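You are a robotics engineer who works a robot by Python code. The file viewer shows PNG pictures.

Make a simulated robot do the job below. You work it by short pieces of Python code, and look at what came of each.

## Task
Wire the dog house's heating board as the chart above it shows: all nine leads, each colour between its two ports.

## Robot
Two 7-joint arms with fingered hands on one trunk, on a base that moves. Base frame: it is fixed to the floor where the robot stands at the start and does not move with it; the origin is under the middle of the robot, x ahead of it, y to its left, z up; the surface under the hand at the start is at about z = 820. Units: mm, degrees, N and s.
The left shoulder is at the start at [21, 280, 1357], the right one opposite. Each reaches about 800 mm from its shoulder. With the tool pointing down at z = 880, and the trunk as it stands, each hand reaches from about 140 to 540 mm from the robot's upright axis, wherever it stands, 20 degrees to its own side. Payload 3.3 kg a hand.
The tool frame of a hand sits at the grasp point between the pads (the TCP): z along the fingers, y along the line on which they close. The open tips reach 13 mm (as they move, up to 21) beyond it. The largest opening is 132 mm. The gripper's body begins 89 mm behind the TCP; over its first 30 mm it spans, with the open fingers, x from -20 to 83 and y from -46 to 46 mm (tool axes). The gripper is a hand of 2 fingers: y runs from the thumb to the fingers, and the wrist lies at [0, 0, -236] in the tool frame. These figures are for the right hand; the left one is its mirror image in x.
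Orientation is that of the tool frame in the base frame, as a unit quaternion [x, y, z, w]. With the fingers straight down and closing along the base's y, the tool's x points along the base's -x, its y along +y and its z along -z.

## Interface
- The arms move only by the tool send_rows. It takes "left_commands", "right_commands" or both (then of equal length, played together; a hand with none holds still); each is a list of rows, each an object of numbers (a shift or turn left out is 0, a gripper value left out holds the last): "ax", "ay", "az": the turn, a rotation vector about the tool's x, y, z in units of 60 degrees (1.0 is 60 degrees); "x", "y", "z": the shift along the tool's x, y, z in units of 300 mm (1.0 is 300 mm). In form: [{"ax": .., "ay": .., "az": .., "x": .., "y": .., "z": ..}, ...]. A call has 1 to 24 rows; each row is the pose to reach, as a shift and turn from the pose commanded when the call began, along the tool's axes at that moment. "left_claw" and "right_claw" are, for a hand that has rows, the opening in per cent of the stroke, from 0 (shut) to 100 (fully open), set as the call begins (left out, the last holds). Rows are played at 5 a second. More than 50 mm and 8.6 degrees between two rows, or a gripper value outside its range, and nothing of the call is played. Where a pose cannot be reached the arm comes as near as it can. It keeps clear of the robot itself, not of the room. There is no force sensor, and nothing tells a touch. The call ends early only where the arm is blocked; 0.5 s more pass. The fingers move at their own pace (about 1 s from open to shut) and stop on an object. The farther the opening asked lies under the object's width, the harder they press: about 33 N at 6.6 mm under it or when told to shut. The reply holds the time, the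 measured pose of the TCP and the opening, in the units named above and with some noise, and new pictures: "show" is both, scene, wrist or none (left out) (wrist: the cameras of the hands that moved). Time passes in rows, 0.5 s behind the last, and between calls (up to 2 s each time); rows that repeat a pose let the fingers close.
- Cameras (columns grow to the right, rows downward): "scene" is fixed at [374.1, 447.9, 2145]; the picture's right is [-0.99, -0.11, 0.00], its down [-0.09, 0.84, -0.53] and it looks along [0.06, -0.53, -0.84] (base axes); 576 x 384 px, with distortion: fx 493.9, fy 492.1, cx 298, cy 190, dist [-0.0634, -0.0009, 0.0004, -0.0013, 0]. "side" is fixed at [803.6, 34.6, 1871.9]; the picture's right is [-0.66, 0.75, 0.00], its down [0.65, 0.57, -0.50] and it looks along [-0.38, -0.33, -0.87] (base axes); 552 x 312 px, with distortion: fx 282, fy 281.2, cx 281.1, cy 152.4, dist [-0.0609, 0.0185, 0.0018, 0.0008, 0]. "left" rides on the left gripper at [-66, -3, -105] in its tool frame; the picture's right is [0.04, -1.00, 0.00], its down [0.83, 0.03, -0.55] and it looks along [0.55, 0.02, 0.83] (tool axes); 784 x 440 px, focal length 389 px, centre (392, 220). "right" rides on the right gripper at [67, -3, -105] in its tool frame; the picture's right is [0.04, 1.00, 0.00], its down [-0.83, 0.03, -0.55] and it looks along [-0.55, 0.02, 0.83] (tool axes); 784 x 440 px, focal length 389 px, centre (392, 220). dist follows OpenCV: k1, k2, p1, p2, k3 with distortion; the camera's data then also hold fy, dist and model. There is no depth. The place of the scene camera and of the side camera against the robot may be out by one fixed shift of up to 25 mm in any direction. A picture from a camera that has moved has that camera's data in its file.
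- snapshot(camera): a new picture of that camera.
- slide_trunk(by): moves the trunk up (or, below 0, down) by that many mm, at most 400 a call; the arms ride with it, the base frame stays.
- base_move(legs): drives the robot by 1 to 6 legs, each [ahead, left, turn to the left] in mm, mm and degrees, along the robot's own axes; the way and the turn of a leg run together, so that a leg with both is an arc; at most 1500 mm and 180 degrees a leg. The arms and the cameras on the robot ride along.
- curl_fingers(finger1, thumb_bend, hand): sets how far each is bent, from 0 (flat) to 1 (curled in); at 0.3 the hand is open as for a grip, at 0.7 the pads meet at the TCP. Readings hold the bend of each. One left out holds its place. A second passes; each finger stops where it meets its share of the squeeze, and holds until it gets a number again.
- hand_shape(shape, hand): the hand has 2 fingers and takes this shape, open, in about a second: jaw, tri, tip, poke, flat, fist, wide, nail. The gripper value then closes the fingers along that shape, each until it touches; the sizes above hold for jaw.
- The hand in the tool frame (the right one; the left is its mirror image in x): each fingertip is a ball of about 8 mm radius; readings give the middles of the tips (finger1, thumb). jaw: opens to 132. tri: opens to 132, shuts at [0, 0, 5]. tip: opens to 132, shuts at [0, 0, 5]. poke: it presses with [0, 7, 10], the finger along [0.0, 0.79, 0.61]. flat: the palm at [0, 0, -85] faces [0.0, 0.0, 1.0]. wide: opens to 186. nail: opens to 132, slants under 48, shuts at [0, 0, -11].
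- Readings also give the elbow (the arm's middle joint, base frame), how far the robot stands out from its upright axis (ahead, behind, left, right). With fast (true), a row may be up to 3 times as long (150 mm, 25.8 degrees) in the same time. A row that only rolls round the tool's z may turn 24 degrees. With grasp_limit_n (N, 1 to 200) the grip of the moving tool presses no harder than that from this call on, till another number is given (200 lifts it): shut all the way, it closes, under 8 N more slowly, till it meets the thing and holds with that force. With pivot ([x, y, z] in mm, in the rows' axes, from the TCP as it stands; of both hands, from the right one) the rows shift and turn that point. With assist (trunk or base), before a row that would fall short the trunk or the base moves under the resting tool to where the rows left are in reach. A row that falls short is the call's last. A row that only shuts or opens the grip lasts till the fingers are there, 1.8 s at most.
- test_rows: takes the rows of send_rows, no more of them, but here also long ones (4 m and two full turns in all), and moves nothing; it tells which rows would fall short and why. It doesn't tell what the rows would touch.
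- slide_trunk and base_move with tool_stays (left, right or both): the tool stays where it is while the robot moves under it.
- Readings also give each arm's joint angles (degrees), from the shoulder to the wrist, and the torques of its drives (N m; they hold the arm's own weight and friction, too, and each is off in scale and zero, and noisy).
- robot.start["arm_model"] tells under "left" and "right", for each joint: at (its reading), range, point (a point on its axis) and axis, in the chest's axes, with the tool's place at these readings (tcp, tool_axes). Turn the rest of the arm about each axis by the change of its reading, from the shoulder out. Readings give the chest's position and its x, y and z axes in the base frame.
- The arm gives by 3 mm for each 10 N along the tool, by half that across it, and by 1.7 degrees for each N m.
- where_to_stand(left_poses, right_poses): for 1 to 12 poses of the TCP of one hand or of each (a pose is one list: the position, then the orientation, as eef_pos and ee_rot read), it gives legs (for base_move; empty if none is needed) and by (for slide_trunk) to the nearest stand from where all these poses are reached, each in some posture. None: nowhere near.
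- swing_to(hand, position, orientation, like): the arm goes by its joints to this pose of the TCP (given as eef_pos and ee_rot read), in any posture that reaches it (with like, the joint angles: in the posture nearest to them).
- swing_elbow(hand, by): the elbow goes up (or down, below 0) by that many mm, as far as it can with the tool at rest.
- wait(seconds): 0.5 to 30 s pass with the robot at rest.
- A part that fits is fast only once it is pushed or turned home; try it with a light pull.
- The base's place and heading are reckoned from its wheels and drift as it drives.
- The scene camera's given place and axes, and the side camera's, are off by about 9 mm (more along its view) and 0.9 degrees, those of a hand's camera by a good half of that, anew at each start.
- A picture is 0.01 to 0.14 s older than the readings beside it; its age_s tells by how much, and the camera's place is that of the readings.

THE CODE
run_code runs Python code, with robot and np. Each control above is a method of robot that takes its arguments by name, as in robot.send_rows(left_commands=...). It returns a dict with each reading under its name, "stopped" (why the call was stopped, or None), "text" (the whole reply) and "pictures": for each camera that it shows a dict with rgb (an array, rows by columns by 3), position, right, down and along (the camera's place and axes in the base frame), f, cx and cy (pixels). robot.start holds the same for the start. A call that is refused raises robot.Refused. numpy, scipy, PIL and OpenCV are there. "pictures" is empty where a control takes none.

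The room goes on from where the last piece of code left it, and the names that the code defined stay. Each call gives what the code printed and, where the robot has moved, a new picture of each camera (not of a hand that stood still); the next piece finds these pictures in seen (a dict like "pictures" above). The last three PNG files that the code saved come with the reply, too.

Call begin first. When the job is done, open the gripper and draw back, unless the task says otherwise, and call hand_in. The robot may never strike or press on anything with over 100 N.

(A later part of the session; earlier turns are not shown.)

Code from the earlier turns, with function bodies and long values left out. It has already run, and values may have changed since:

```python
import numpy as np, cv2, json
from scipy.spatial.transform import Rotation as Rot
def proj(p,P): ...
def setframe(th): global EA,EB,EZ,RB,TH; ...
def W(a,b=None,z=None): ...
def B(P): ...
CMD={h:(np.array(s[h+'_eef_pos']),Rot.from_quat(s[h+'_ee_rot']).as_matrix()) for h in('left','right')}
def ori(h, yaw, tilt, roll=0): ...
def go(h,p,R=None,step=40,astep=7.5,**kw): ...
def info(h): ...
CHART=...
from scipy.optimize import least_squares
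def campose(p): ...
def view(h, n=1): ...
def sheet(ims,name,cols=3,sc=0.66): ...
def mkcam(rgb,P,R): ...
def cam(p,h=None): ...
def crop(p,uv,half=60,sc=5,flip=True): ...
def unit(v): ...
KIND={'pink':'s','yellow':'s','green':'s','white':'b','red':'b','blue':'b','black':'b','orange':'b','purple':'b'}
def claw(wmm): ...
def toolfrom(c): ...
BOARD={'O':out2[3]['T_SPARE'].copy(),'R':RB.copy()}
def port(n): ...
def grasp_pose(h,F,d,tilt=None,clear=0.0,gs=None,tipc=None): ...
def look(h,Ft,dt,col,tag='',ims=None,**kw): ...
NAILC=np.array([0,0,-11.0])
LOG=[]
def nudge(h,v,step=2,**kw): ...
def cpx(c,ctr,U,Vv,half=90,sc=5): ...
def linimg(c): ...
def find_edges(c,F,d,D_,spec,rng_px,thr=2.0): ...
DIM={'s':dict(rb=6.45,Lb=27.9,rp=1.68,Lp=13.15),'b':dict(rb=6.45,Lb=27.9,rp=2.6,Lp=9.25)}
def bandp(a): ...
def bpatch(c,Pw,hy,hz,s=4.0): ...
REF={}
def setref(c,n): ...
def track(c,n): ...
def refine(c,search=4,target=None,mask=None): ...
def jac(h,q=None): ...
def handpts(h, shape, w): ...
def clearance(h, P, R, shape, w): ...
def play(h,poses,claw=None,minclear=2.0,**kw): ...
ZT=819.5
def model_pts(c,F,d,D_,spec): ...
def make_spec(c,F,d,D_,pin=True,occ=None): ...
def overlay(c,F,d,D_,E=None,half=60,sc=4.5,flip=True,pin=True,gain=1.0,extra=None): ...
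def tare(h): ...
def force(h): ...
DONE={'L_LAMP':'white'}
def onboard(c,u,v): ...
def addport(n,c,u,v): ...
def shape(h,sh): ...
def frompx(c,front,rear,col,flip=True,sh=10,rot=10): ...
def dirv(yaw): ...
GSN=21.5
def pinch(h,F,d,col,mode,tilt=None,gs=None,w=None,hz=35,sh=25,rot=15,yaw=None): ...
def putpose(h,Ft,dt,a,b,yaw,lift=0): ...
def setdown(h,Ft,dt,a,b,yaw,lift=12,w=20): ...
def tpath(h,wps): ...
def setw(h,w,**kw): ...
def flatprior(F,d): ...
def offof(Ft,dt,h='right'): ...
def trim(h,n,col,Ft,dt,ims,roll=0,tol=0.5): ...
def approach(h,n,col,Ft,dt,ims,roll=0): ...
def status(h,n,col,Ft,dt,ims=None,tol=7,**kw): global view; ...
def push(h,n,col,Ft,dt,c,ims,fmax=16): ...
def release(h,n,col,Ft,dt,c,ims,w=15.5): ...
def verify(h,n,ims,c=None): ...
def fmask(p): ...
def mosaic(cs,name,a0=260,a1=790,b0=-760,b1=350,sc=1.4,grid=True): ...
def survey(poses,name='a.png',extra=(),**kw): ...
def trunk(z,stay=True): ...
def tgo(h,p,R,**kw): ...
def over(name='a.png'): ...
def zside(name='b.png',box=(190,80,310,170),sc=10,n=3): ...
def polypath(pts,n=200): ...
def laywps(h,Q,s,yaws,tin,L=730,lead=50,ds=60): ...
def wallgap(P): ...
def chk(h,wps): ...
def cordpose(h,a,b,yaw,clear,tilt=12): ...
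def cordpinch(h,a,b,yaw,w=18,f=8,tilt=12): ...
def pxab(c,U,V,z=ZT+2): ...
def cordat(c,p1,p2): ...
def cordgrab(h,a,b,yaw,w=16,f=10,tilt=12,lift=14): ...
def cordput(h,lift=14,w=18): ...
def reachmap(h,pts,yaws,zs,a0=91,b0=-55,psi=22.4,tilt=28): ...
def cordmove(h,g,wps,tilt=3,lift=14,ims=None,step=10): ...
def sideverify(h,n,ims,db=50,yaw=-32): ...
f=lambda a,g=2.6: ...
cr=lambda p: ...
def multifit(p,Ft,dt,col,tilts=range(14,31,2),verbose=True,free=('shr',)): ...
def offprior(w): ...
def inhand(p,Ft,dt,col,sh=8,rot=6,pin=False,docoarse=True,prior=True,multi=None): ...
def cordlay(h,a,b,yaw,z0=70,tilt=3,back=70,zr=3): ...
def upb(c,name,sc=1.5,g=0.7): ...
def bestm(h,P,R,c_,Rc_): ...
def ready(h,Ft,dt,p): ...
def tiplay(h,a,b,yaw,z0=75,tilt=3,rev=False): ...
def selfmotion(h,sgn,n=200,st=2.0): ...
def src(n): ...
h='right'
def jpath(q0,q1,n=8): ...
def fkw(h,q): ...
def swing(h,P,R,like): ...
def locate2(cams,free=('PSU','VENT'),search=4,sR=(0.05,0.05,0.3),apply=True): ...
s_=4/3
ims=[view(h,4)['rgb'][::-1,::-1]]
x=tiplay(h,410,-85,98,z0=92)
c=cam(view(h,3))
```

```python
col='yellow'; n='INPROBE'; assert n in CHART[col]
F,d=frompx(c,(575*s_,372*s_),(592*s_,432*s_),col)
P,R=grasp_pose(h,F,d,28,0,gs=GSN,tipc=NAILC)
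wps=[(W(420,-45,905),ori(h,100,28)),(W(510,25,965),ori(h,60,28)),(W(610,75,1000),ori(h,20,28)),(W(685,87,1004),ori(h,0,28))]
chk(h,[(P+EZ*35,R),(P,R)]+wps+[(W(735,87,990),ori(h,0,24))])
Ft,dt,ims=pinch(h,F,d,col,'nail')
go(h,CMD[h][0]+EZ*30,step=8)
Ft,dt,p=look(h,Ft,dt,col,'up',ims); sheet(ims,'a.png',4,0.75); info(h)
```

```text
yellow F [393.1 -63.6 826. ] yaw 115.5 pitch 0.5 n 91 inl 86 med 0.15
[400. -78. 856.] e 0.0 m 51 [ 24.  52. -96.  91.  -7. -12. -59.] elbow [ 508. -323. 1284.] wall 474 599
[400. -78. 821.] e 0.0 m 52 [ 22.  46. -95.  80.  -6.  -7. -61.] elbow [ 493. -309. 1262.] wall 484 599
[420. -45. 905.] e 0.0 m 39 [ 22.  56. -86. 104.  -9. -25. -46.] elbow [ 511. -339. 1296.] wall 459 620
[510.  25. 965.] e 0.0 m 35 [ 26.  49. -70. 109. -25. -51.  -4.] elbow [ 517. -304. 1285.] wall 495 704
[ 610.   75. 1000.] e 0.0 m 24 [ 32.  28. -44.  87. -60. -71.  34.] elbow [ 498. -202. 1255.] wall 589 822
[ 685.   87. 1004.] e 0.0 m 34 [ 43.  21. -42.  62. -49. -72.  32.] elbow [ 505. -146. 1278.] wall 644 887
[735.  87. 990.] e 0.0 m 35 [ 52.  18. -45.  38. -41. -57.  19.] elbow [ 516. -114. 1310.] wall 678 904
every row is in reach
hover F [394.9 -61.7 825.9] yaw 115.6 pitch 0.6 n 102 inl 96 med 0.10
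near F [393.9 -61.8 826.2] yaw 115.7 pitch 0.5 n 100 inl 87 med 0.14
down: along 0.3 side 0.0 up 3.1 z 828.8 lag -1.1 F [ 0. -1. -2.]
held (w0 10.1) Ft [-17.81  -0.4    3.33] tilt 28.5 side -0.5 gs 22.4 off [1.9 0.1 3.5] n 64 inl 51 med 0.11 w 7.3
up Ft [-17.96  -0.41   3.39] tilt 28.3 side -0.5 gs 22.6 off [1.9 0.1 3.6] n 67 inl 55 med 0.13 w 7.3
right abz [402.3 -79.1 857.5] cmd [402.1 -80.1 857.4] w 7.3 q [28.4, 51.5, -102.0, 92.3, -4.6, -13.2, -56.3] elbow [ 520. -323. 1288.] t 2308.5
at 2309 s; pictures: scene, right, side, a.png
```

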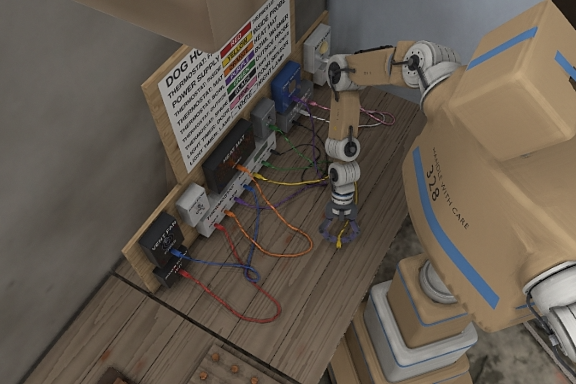

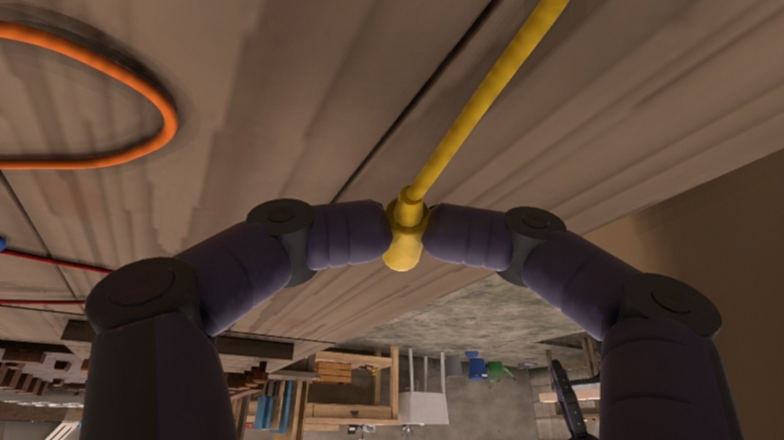

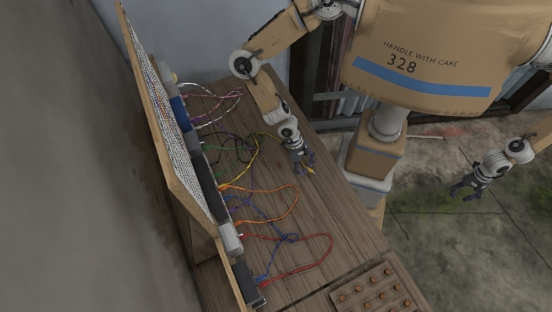

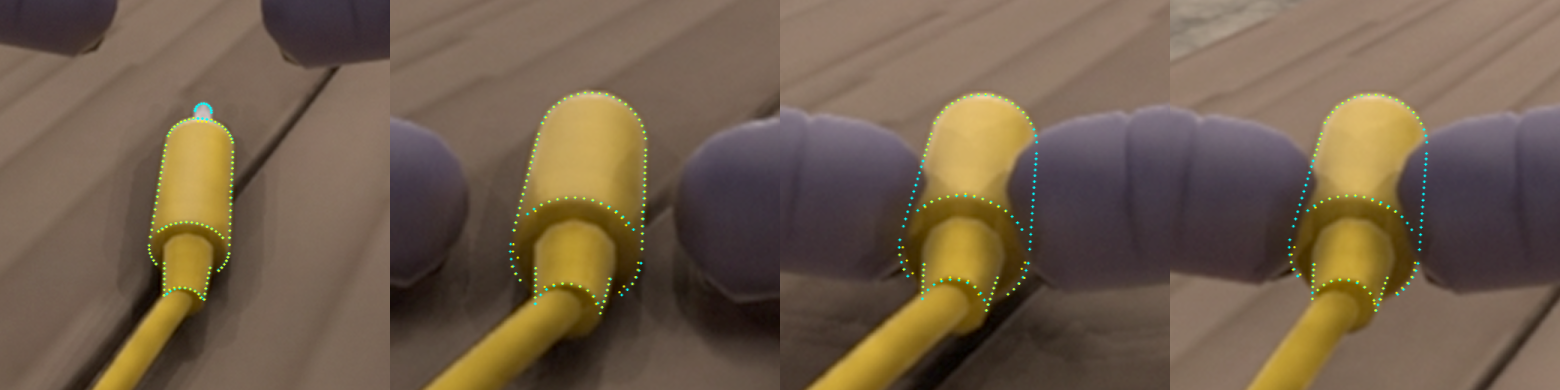

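```python
for P,R in wps[:3]: go(h,P,R,step=9,astep=3)
ims=[]; Ft,dt,p=look(h,Ft,dt,col,'mid',ims); over('a.png'); info(h)
```

```text
mid Ft [-18.51  -0.71   1.7 ] tilt 23.1 side -0.9 gs 22.0 off [ 1.7 -0.1  4. ] n 68 inl 44 med 0.18 w 7.0
right abz [ 609.8   77.2 1001.6] cmd [ 610.   75. 1000.] w 7.0 q [40.4, 29.7, -56.6, 86.8, -65.6, -66.3, 49.2] elbow [ 524. -192. 1276.] t 2317.4
at 2317 s; pictures: scene, right, side, a.png
```

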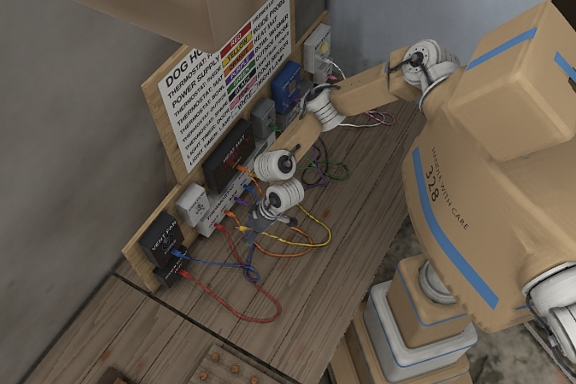

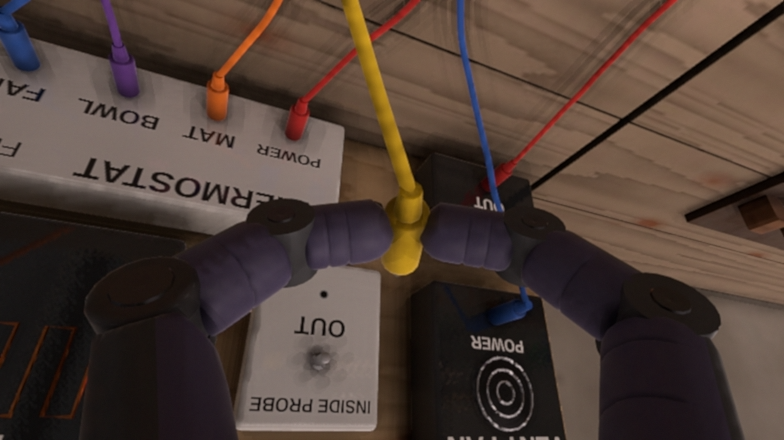

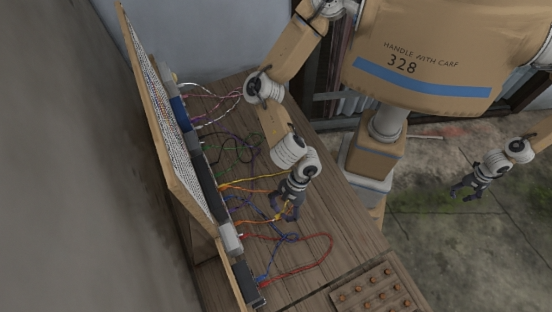

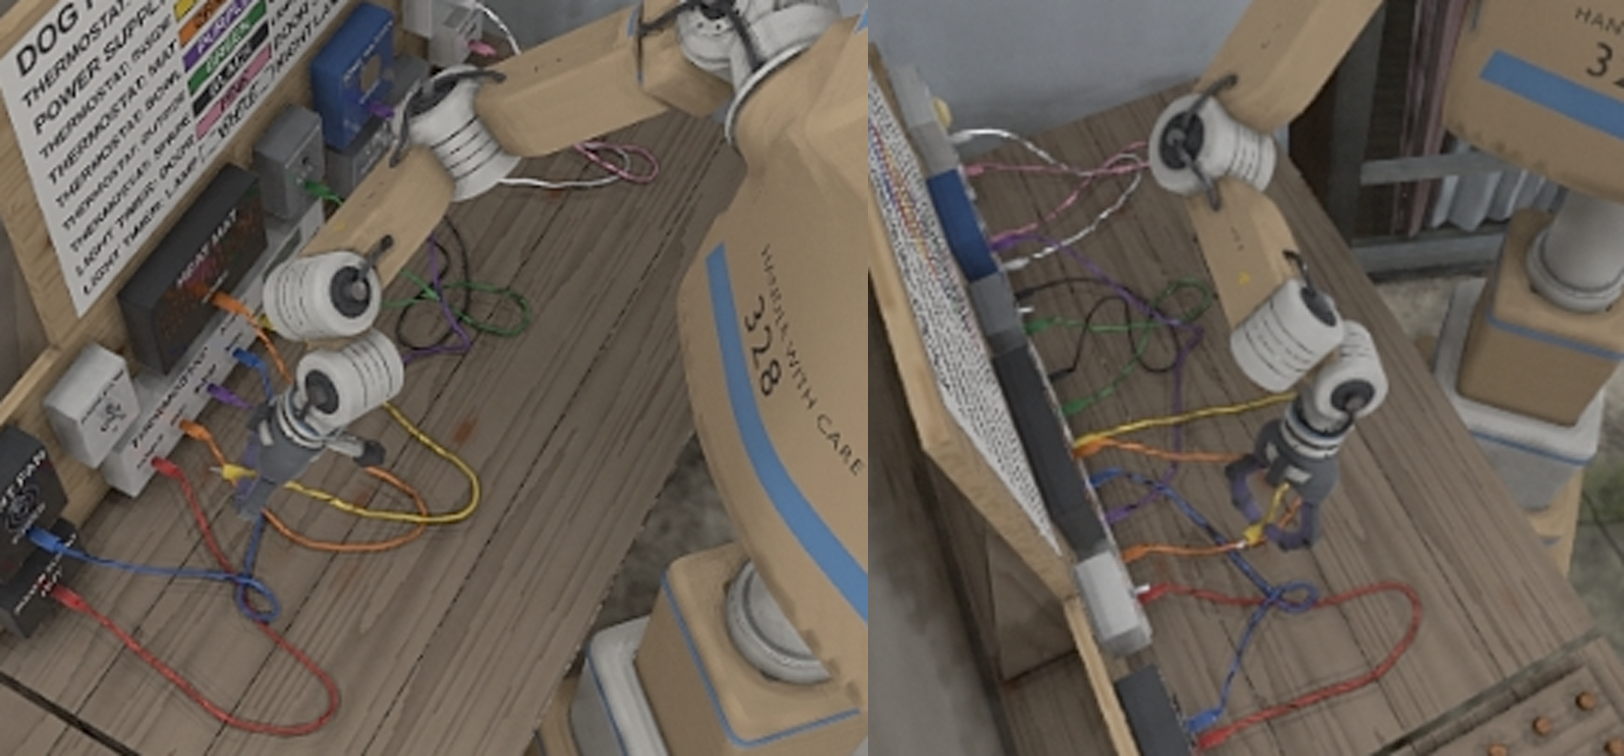

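```python
go(h,W(680,87,1000),ori(h,0,24),step=7,astep=3)
ims=[]; Ft,dt,p=look(h,Ft,dt,col,'at board',ims); rd=ready(h,Ft,dt,p); print('ready',rd)
if rd: Ft,dt,c,e=approach(h,n,col,Ft,dt,ims)
sheet(ims,'a.png',3,1)
```

```text
at board Ft [-18.39  -0.69   1.24] tilt 21.9 side -0.7 gs 21.6 off [ 1.6 -0.1  4.1] n 63 inl 40 med 0.18 w 7.0
ready True
 TIP [-26.1   3.2   2.7] y/p -0.1 1.0 | tilt 20.9 gs 21.6 off 4.8 fit 39/59 w 6.2 | 1 (0.98, 46, 0) res 1.4 lag [ 0.2 -3.4 -2.5] F [-1. -1.  1.]
 TIP [-21.4  -1.3  -0.5] y/p -0.2 0.0 | tilt 20.7 gs 21.6 off 4.8 fit 43/62 w 6.2 | 1 (0.98, 46, 0) res 2.1 lag [ 0.6 -2.2 -1.9] F [-1. -0.  1.]
 TIP [-7.6  1.6 -0.6] y/p 0.3 0.7 | tilt 20.4 gs 21.5 off 4.8 fit 46/66 w 6.2 | 1 (0.96, 48, 3) res 3.0 lag [ 0.1 -3.6 -0.9] F [-1.  0.  1.]
 TIP [-3.8  0.5 -0. ] y/p 0.3 1.0 | tilt 20.2 gs 21.4 off 4.8 fit 46/64 w 6.2 | 0 (0.96, 23, 3) res 1.3 lag [ 0.4 -3.5 -1. ] F [-1.  0.  1.]
 TIP [-3.2 -0.   0.8] y/p 0.4 1.5 | tilt 19.7 gs 21.4 off 4.8 fit 46/62 w 6.2 | 0 (None, 18, 3) res 3.2 lag [ 0.7 -3.1 -1.6] F [-0. -0.  1.]
 TIP [-6.5  0.1 -1.5] y/p -0.1 -0.7 | tilt 20.0 gs 21.4 off 4.8 fit 47/65 w 6.2 | 1 (0.97, 44, 3) res 4.3 lag [ 1.3 -3.3 -0.5] F [-1. -0.  1.]
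 TIP [-3.7  0.  -1.3] y/p -0.6 -1.2 | tilt 20.5 gs 21.7 off 4.8 fit 45/63 w 5.9 | 1 (0.95, 35, 3) res 2.3 lag [ 1.8 -3.3 -0.3] F [3. 1. 2.]
 TIP [-4.7 -1.   0.4] y/p 0.3 0.9 | tilt 19.7 gs 21.7 off 5.2 fit 45/64 w 5.0 | 0 (0.97, 29, 3) res 1.7 lag [ 0.5 -2.4 -0.6] F [-1. -0.  2.]
 TIP [-3.9 -0.2  1.1] y/p 0.3 0.8 | tilt 19.6 gs 21.7 off 5.2 fit 46/64 w 5.0 | 0 (None, 20, 3) res 1.5 lag [ 0.8 -2.8 -1.5] F [-1.  0.  1.]
 TIP [-3.3  0.2  1. ] y/p -0.1 1.9 | tilt 18.5 gs 21.5 off 5.2 fit 46/65 w 5.1 | 0 (None, 19, 3) res 1.6 lag [ 1.  -3.4 -1. ] F [-0.  0.  2.]
 TIP [-5.6 -0.4 -0.2] y/p 0.2 -0.4 | tilt 19.3 gs 21.6 off 5.2 fit 48/66 w 5.1 | 1 (0.97, 31, 0) res 4.0 lag [ 0.6 -2.9 -1.1] F [-1.  0.  1.]
 TIP [-3.6  0.4 -0.3] y/p 0.3 -0.5 | tilt 19.2 gs 21.6 off 5.2 fit 48/64 w 5.1 | 1 (0.98, 30, 3) res 3.3 lag [ 0.7 -3.4 -0.9] F [-1. -0.  1.]
at 2336 s; pictures: scene, right, side, a.png
```

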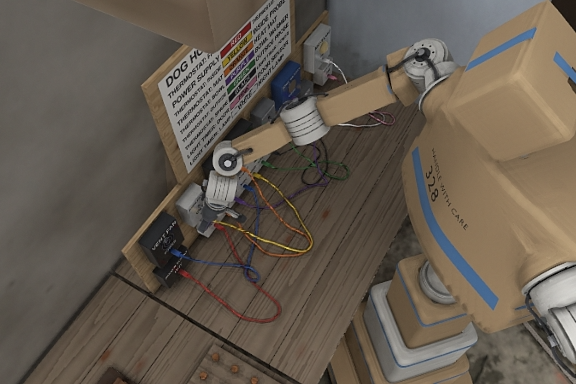

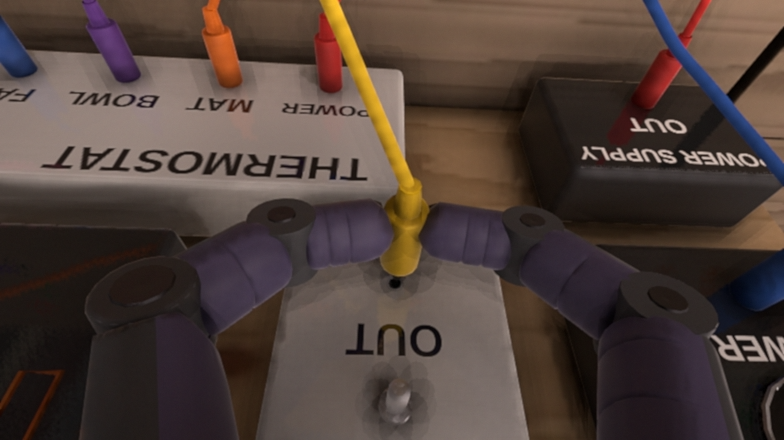

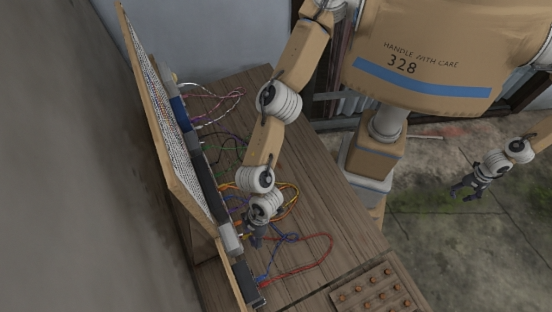

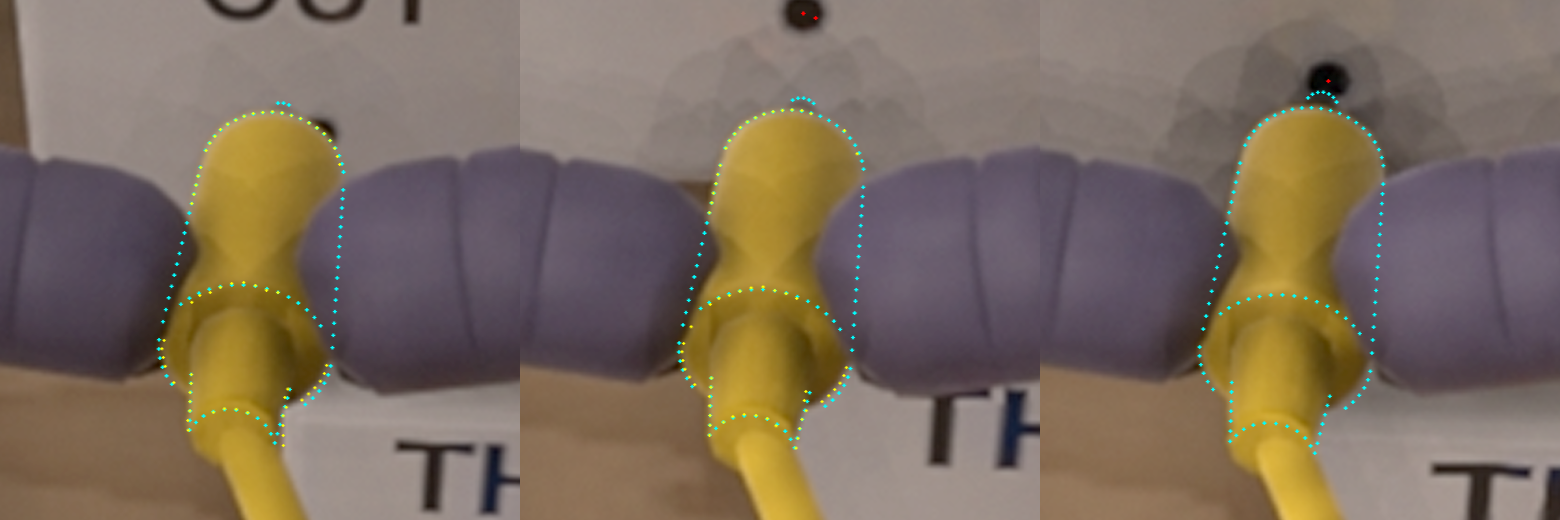

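```python
def plugpnp(c0,names,target=None,mask=None,verbose=True):
    P0,R0=campose(c0); N=BOARD['R'][:,0]; k=np.zeros(6)
    def mk(k): c2=dict(c0); c2.update(mkcam(c0['rgb'],P0+k[:3],Rot.from_rotvec(k[3:],degrees=True).as_matrix()@R0)); return c2
    for rng_ in (6,4,2.5,1.5):
        c2=mk(k); E={}
        for n_ in names:
            D_=DIM[KIND[DONE[n_]]]; sp=[s for s in make_spec(c2,port(n_),N,D_,False) if s[0] in('side','front','rear')]
            E[n_]=find_edges(c2,port(n_),N,D_,sp,rng_)
        def res(k):
            c3=mk(k); r=[k[:3]/4,k[3:]/0.4]
            for n_,e_ in E.items():
                if len(e_)<5: continue
                Pm,_=model_pts(c3,port(n_),N,DIM[KIND[DONE[n_]]],[x[0] for x in e_]); r.append(((proj(c3,Pm)-np.array([x[1] for x in e_]))*np.array([x[2] for x in e_])).sum(1)/0.6)
            if target: r.append((np.ravel(proj(c3,port(target[0])))-target[1])/0.08)
            return np.concatenate(r)
        o=least_squares(res,k,loss='cauchy',f_scale=1.5); k=o.x
    if verbose: print('pnp shift',B(k[:3]).round(2),'rot',k[3:].round(2),{n_:len(e_) for n_,e_ in E.items()},'med res px',(np.median(np.abs(o.fun[6:]))*0.6).round(2))
    return mk(k),E
Ft,dt,c,e,ax=status(h,n,col,Ft,dt,None,nset=2)
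c2,E=plugpnp(c,['T_POWER','T_MAT','T_BOWL','PSU'],target=(n,np.ravel(c['D'][n])) if n in c['D'] else None)
pt,Rt=toolfrom(c2); tip=pt+Rt@(Ft+dt*DIM['s']['Lp']); print('tip by pnp',(BOARD['R'].T@(tip-port(n))).round(2),'axis',np.degrees(BOARD['R'].T@Rt@dt).round(1)[1:])
ims=[overlay(c2,port(n_),BOARD['R'][:,0],DIM['b'],E[n_],40,6.5,pin=False,gain=1.3)[:520,:520] for n_ in E]
u=np.ravel(proj(c,port(n))); a=crop(c,u,26,10,False); ims.append(np.clip(255*(a[::-1,::-1]/255.)**0.6,0,255).astype(np.uint8)[:520,:520])
sheet(ims,'a.png',3,1)
```

```text
TIP [-3.6  0.3 -0.3] y/p 0.3 -0.4 | tilt 19.1 gs 21.6 off 5.2 fit 46/62 w 5.1 | 1 (0.97, 30, 3) res 3.2 lag [ 0.7 -3.3 -0.9] F [-0. -0.  1.]
pnp shift [ 2.66 -0.21  0.04] rot [ 0.11  0.52 -0.49] {'T_POWER': 60, 'T_MAT': 62, 'T_BOWL': 67, 'PSU': 38} med res px 0.23
tip by pnp [-1.48 -1.07 -1.36] axis [-0.2 -0.9]
at 2336 s; pictures: scene, side, a.png
```

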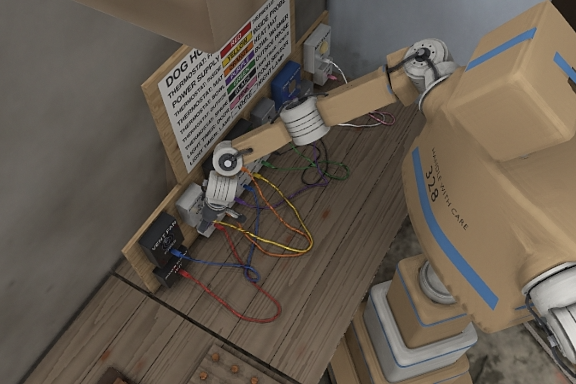

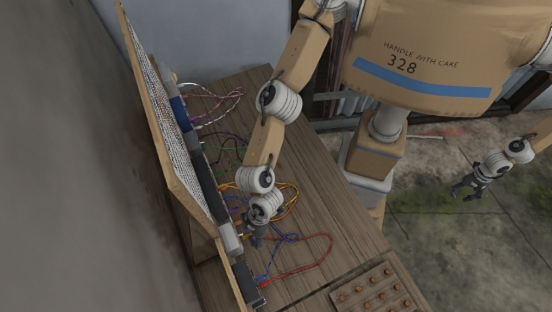

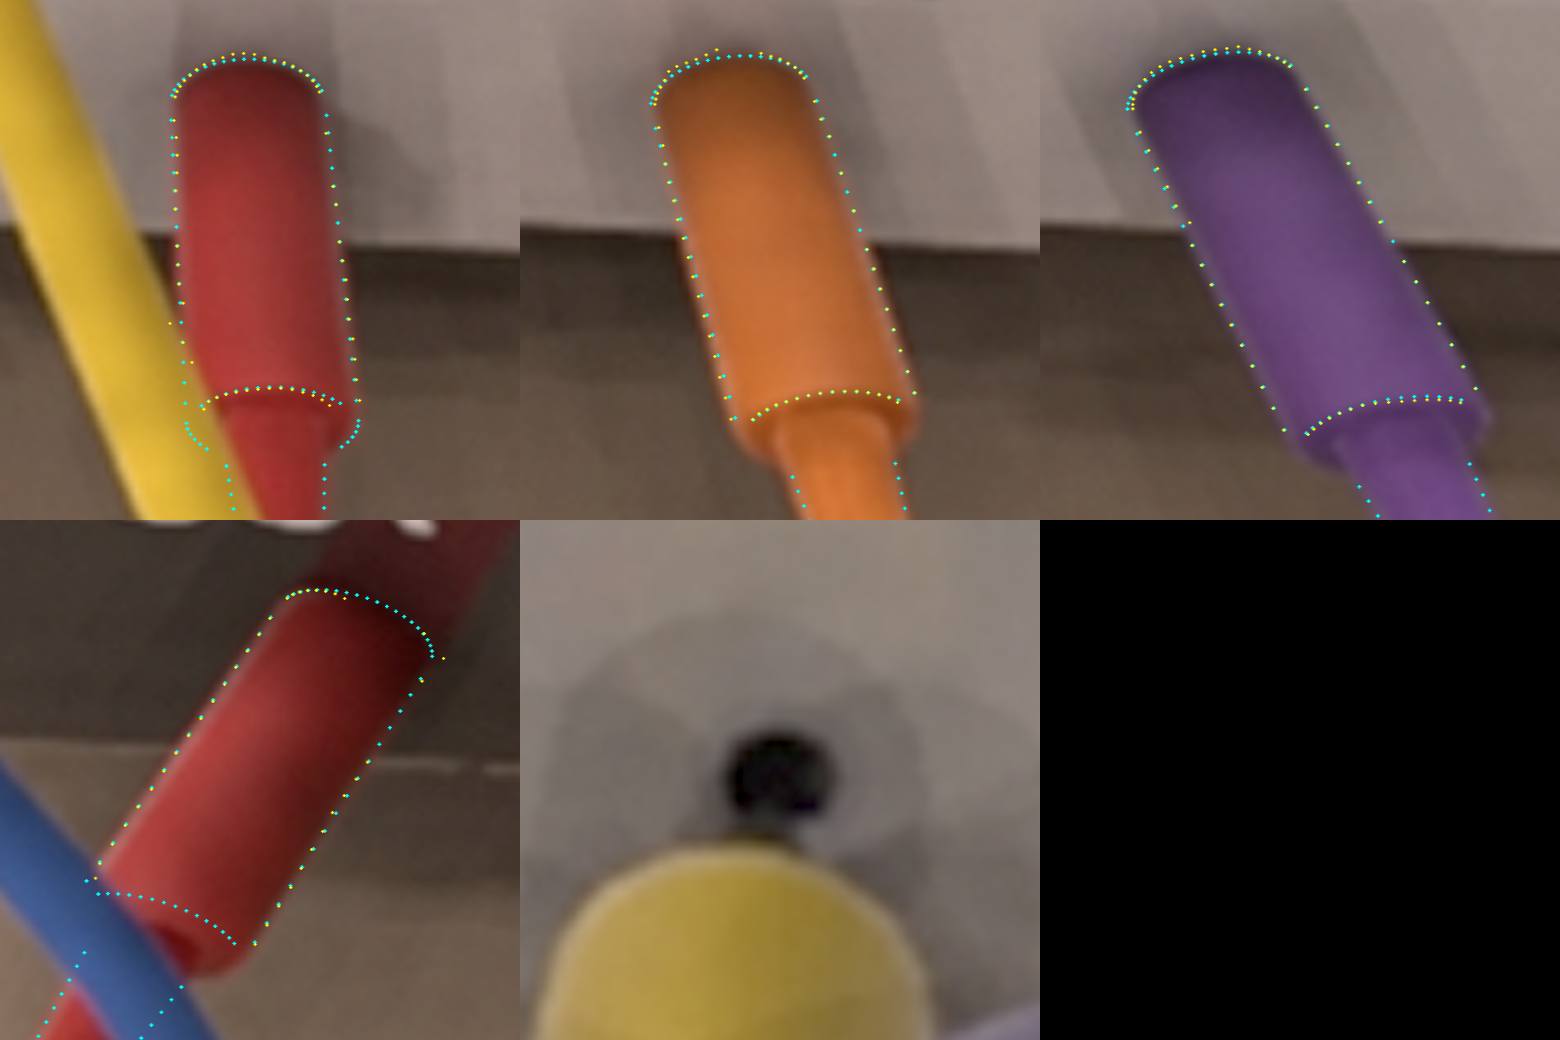

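```python
N=BOARD['R'][:,0]; ry=unit(port(n)-np.array(c['position'])); sh_=-2.3*ry/(ry@N); print('shift',B(sh_).round(2))
pt,Rt=toolfrom(c); BOARD['O']=BOARD['O']+sh_+(np.array(LOG[-1]['position'])*0)
nudge(h,[-3.5,0,1.0],step=1.5); REF.clear()
Ft,dt,c,e,ax=status(h,n,col,Ft,dt,None,nset=2)
print(c['k'].round(2))
if n in c['D']:
    setref(c,n); Ft,dt,c,e,ax=status(h,n,col,Ft,dt,None,nset=1)
c2,E=plugpnp(c,['T_POWER','T_MAT','T_BOWL','PSU'])
pt,Rt=toolfrom(c2); tip=pt+Rt@(Ft+dt*DIM['s']['Lp']); X=onboard(c2,*np.ravel(c['D'][n])); print('tip by pnp, vs hole seen',(BOARD['R'].T@(tip-X)).round(2),'hole vs model',(BOARD['R'].T@(X-port(n))).round(2))
```

```text
shift [-2.29 -0.12  1.25]
 TIP [-3.1 -0.7 -1.5] y/p 0.3 -0.4 | tilt 19.2 gs 21.7 off 5.2 fit 49/66 w 5.1 | 1 (0.97, 33, 0) res 2.0 lag [-1.  -2.2  0.1] F [-1.  0.  2.]
[ 1.02  1.03  1.21  0.   -0.04  0.03]
 TIP [-3.  -0.6 -1.5] y/p 0.3 -0.4 | tilt 19.2 gs 21.7 off 5.2 fit 46/66 w 5.1 | 1 (0.97, 32, 3) res 2.0 lag [-1.  -2.3  0.1] F [-1.  0.  1.]
pnp shift [ 0.05 -0.25  3.4 ] rot [ 0.28  1.   -0.56] {'T_POWER': 61, 'T_MAT': 60, 'T_BOWL': 68, 'PSU': 37} med res px 0.24
tip by pnp, vs hole seen [-4.18 -0.66 -0.82] hole vs model [-0.   -1.59  0.46]
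at 2338 s; pictures: scene, right, side
```

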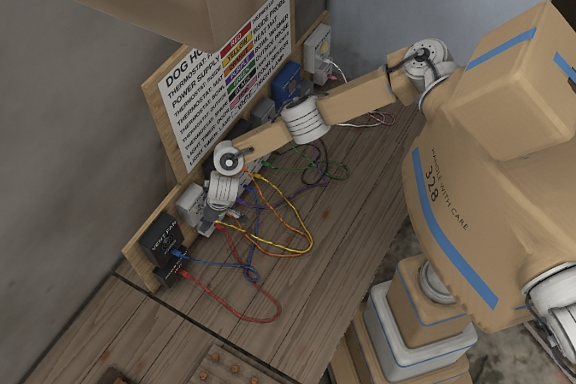

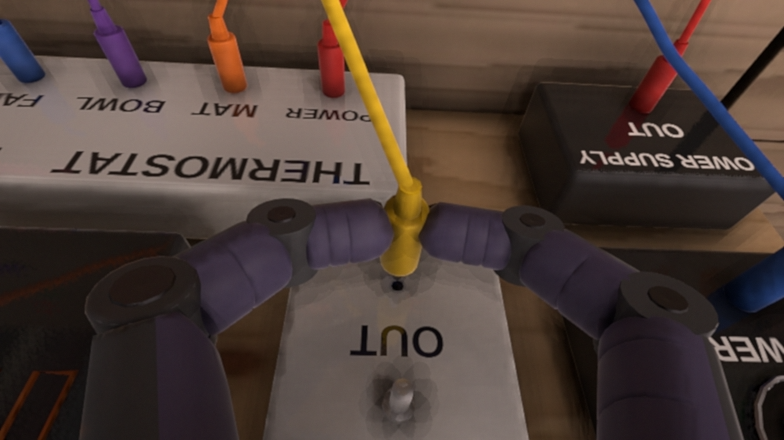

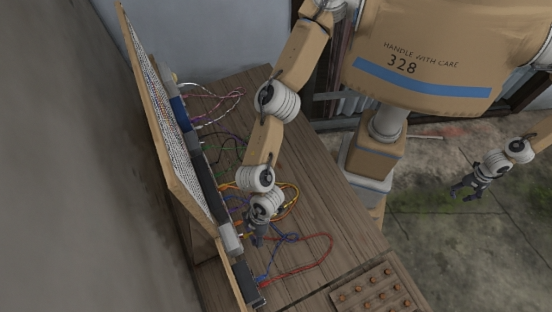

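```python
ims=[]
for k in range(6):
    ey,ez=e[1],e[2]+0.3
    if abs(ey)<0.3 and abs(ez)<0.3: break
    nudge(h,[0,-ey*0.5,-ez*0.5],step=1.5)
    Ft,dt,c,e,ax=status(h,n,col,Ft,dt,None,nset=1)
u=np.ravel(proj(c,port(n))); a=crop(c,u,26,10,False); ims.append(np.clip(255*(a[::-1,::-1]/255.)**0.6,0,255).astype(np.uint8)[:520,:520])
ims.append(overlay(c,*(lambda pt,Rt:(pt+Rt@Ft,Rt@dt))(*toolfrom(c)),DIM[KIND[col]],None,70,3.715,gain=1.4,extra=[proj(c,port(n))[0]])[:520,:520])
sheet(ims,'a.png',2,1)
```

```text
TIP [-3.5  0.7 -1. ] y/p 0.2 -0.4 | tilt 19.2 gs 21.6 off 5.2 fit 46/65 w 5.1 | 1 (0.97, 31, 3) res 3.0 lag [-0.6 -3.3  0.2] F [-1. -0.  1.]
 TIP [-3.3  0.6 -1.1] y/p 0.2 -0.4 | tilt 19.2 gs 21.6 off 5.2 fit 47/64 w 5.1 | 1 (0.97, 34, 3) res 3.1 lag [-0.8 -3.6  0.6] F [-1.  0.  1.]
 TIP [-3.1 -0.7 -0.7] y/p 0.1 -0.3 | tilt 19.1 gs 21.6 off 5.2 fit 47/66 w 5.1 | 1 (0.97, 32, 3) res 2.1 lag [-1.  -2.7  0.7] F [-1.  0.  1.]
 TIP [-3.5  0.7 -0.3] y/p 0.3 -0.3 | tilt 19.1 gs 21.6 off 5.2 fit 45/66 w 5.1 | 1 (0.99, 30, 3) res 3.5 lag [-0.6 -3.6  0.5] F [-1. -0.  1.]
 TIP [-3.3  0.6 -0.4] y/p 0.3 -0.3 | tilt 19.1 gs 21.7 off 5.2 fit 48/65 w 5.1 | 1 (0.99, 30, 3) res 3.6 lag [-0.8 -3.8  0.6] F [-1. -0.  1.]
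 TIP [-2.8 -0.3  0.3] y/p 0.2 -0.3 | tilt 19.1 gs 21.6 off 5.2 fit 47/65 w 5.1 | 0 (0.98, 22, 3) res 2.9 lag [-1.3 -3.3 -0. ] F [-1.  0.  1.]
at 2342 s; pictures: scene, side, a.png
```

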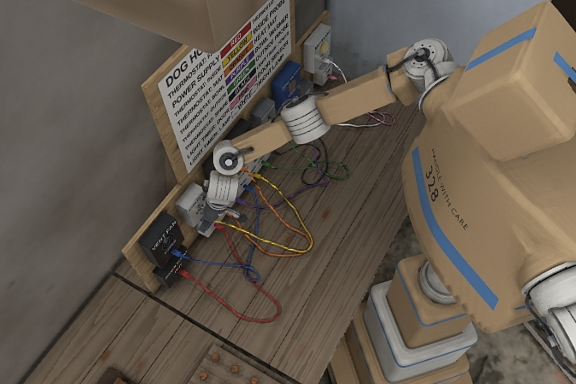

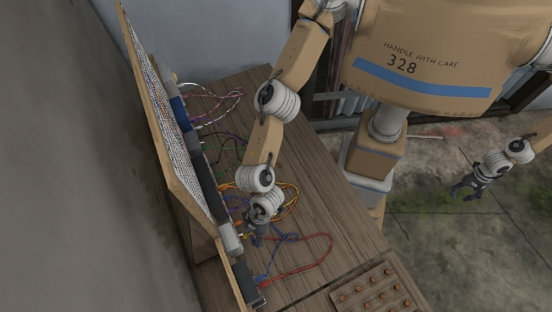

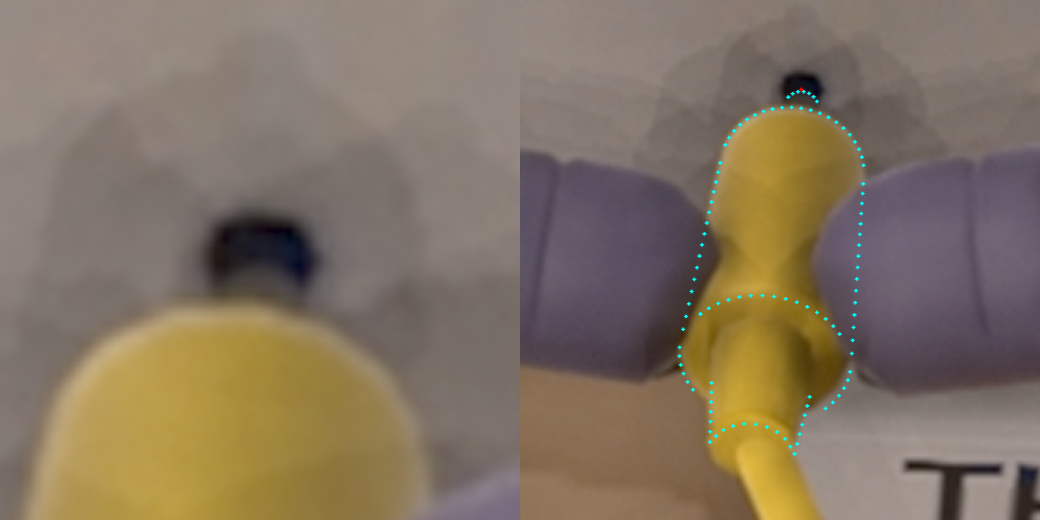

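```python
ims=[]
Ft,dt,c,e,ok=push(h,n,col,Ft,dt,c,ims); sheet(ims,'a.png',3,1)
```

```text
depth/force -1.6/0 -0.4/0 -0.2/0 1.9/1 1.9/0 3.8/3 4.5/4 7.3/3 7.8/5 9.0/8 9.1/8 9.9/11 12.7/8 14.0/8 14.2/11 14.4/16
TIP [14.4  0.1 -0.2] y/p -0.2 1.4 | tilt 17.1 gs 21.3 off 5.5 fit 41/58 w 4.6 | 0 (None, None, 3) res 1.4 lag [ 6.2 -3.6  1.2] F [16.  3.  5.]
seated 14.4 of 13.15
at 2358 s; pictures: scene, right, side, a.png
```

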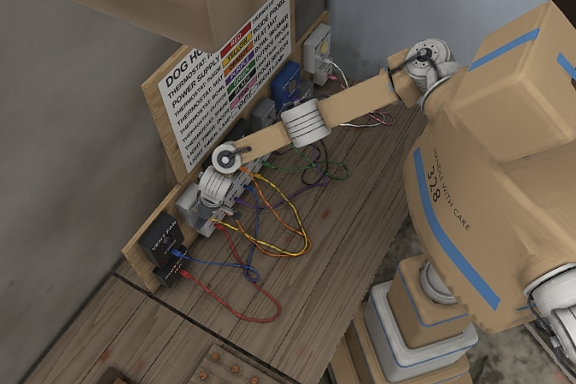

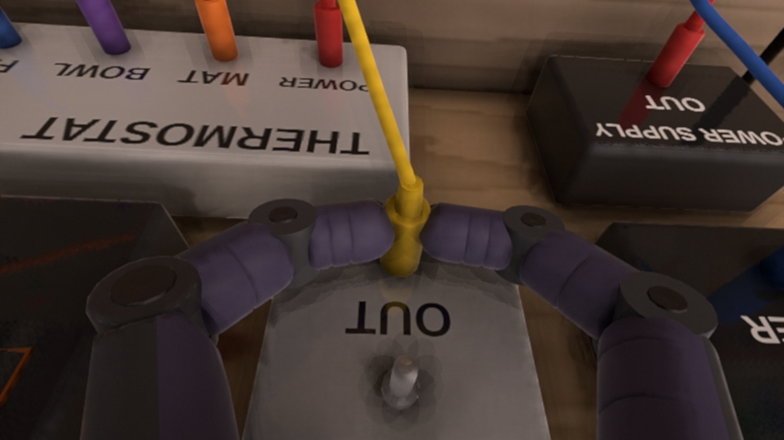

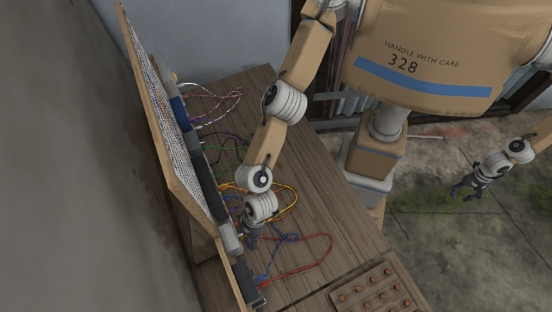

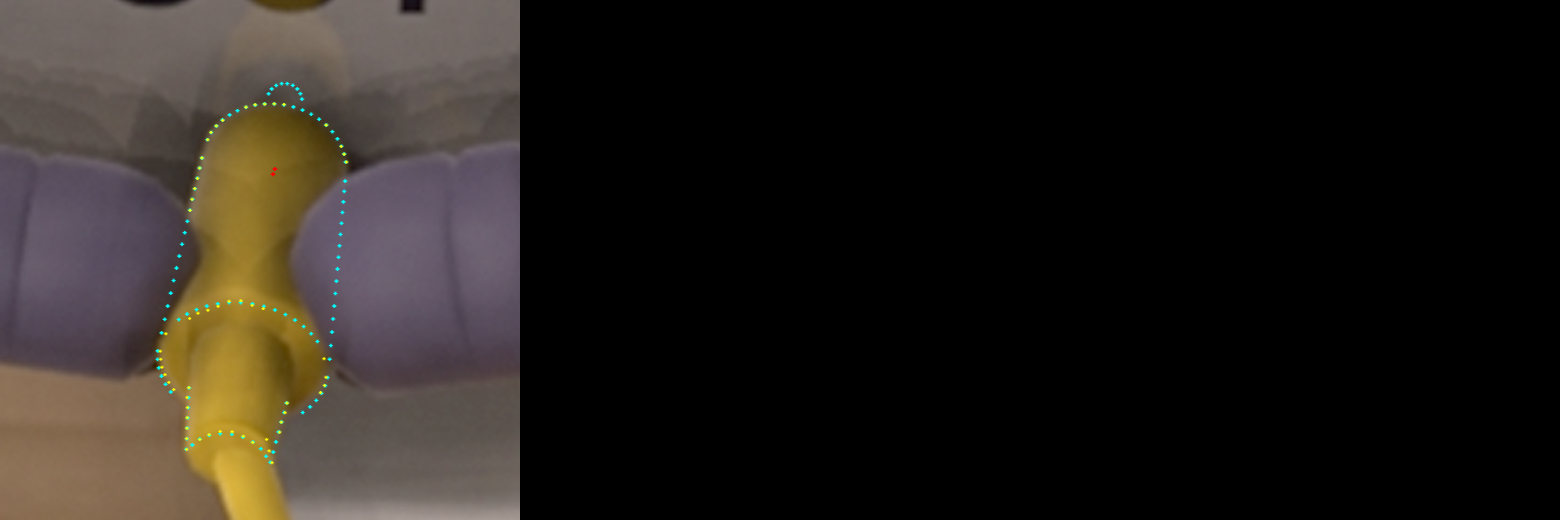

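```python
ims=[]
release(h,n,col,Ft,dt,c,ims,up2=(-22,0,9)); sideverify(h,n,ims,db=-42,yaw=28); sheet(ims,'a.png',3,1); print(len(DONE))
go(h,CMD[h][0]+W(-70,0,15)); over('b.png'); info(h)
```

```text
pull TIP [14.1  0.1 -0.2] y/p -0.2 -0.0 | tilt 18.8 gs 21.7 off 5.6 fit 46/58 w 3.9 | 0 (None, None, 3) res 4.1 lag [-2.3 -3.3  0.2] F [-4. -1.  6.]
INPROBE yellow gap to face -3.63 fit 80 88 ports 0
18
right abz [ 616.4   44.3 1034.7] cmd [ 618.   45. 1034.] w 19.6 q [35.5, 33.9, -40.5, 96.0, -83.8, -62.3, 47.7] elbow [ 526. -224. 1275.] t 2371.5
at 2371 s; pictures: scene, right, side, a.png, b.png
```

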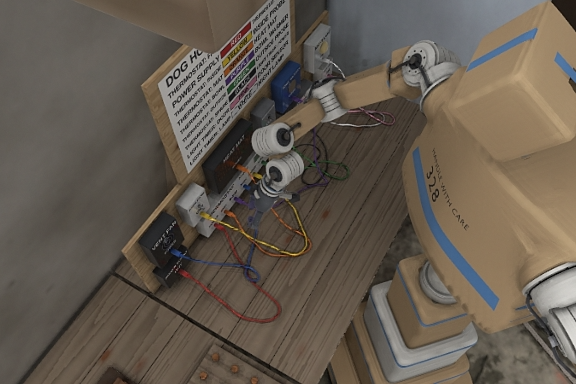

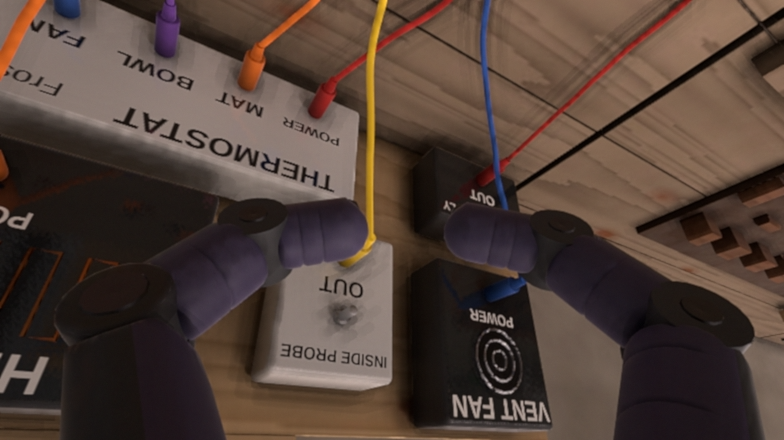

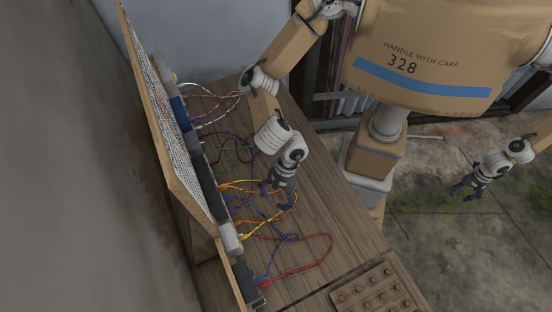

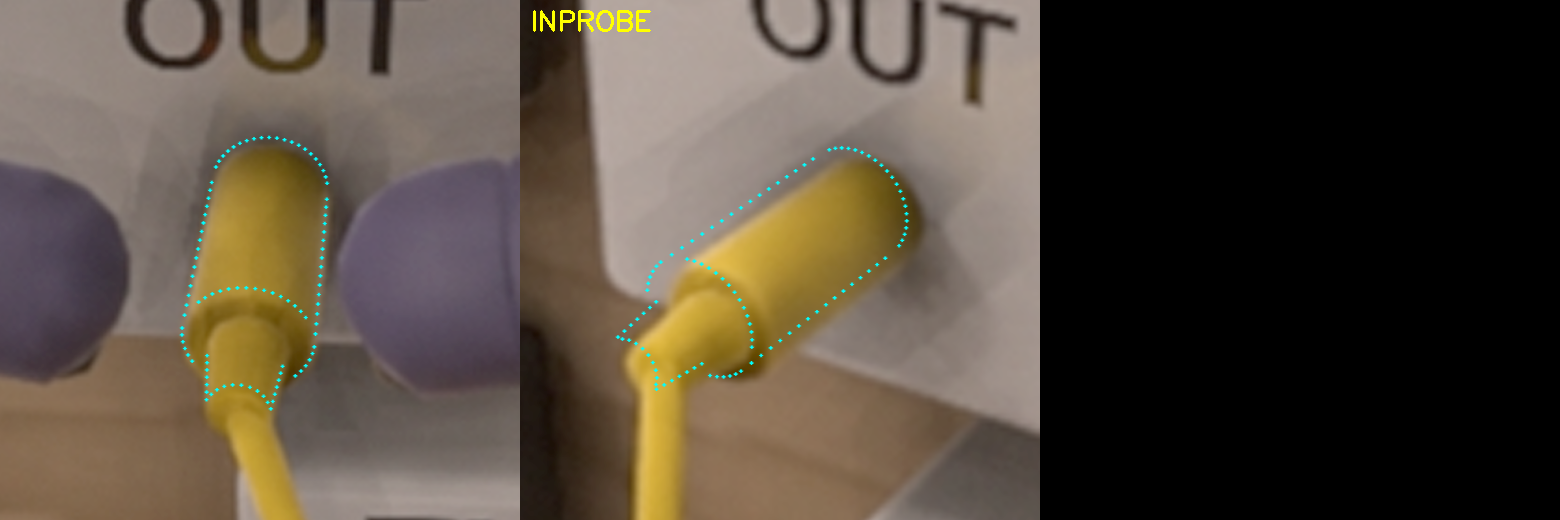

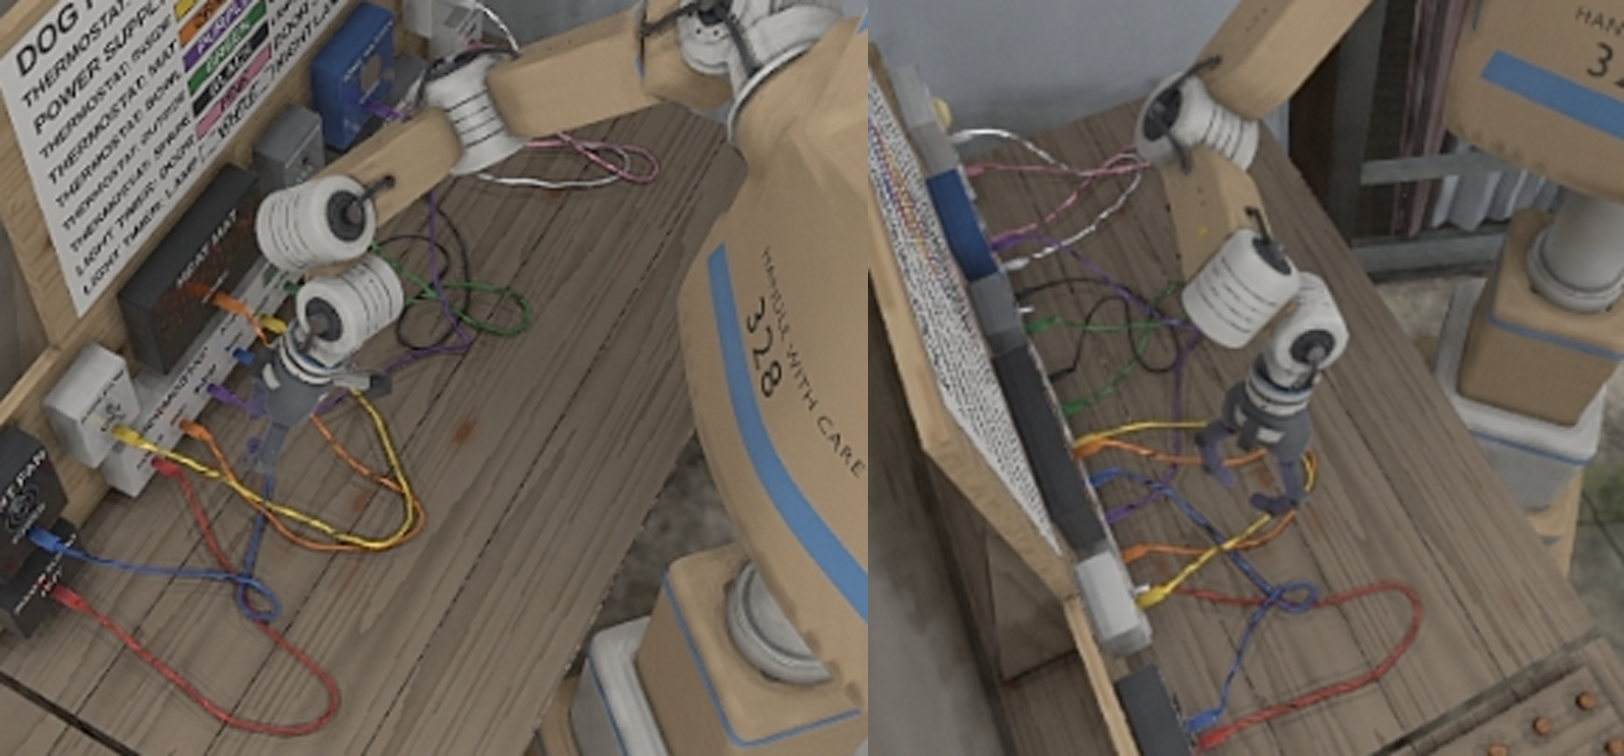

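```python
poses=[(W(630,130,1060),ori(h,10,12)),(W(635,-40,1060),ori(h,0,12)),(W(635,-210,1060),ori(h,0,12)),(W(635,-400,1060),ori(h,0,12)),(W(630,-540,1050),ori(h,-12,12))]
chk(h,poses)
```

```text
[ 630.  130. 1060.] e 0.0 m 5 [ 72.  17. -78.  52. -79. -28.  65.] elbow [ 537.  -77. 1387.] wall 719 922
[ 635.  -40. 1060.] e 0.0 m 7 [ 75.  50. -94.  98. -76. -23.  92.] elbow [ 589. -231. 1413.] wall 583 767
[ 635. -210. 1060.] e 0.0 m 21 [ 70.  83. -97. 116. -63. -25.  74.] elbow [ 545. -391. 1445.] wall 418 603
[ 635. -400. 1060.] e 0.0 m 36 [  56.  110. -103.  107.  -34.   -9.   40.] elbow [ 457. -476. 1506.] wall 313 419
[ 630. -540. 1050.] e 0.0 m 27 [  52.  111. -119.   85.  -16.   10.   40.] elbow [ 450. -480. 1509.] wall 307 293
every row is in reach
at 2371 s; pictures: scene, side
```

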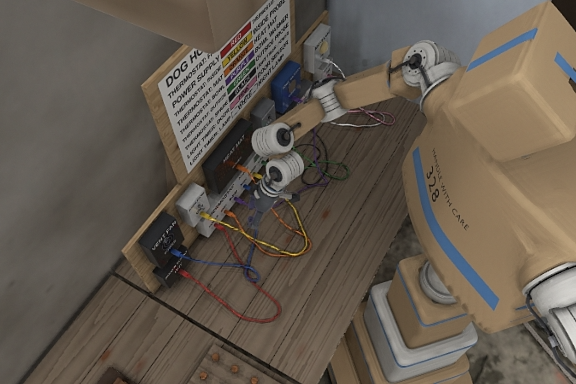

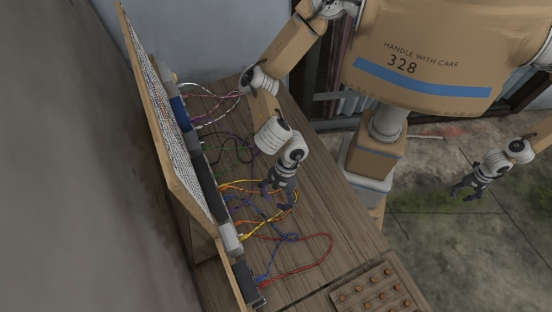

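```python
cs=[]
for P,R in poses:
    if tgo(h,P,R,step=25) is None: continue
    if not cs: shape(h,'wide')
    cs.append(cam(view(h,4)))
ims=[np.clip(255*(c['rgb'][::-1,::-1]/255.)**0.75,0,255).astype(np.uint8) for c in cs]
sheet(ims,'a.png',2,1); info(h)
```

```text
right abz [ 629.1 -538.8 1050.9] cmd [ 630. -540. 1050.] w 184.6 q [68.6, 115.9, -121.8, 86.3, -29.1, 5.9, 32.2] elbow [ 429. -501. 1494.] t 2387.2
at 2387 s; pictures: scene, right, side, a.png
```

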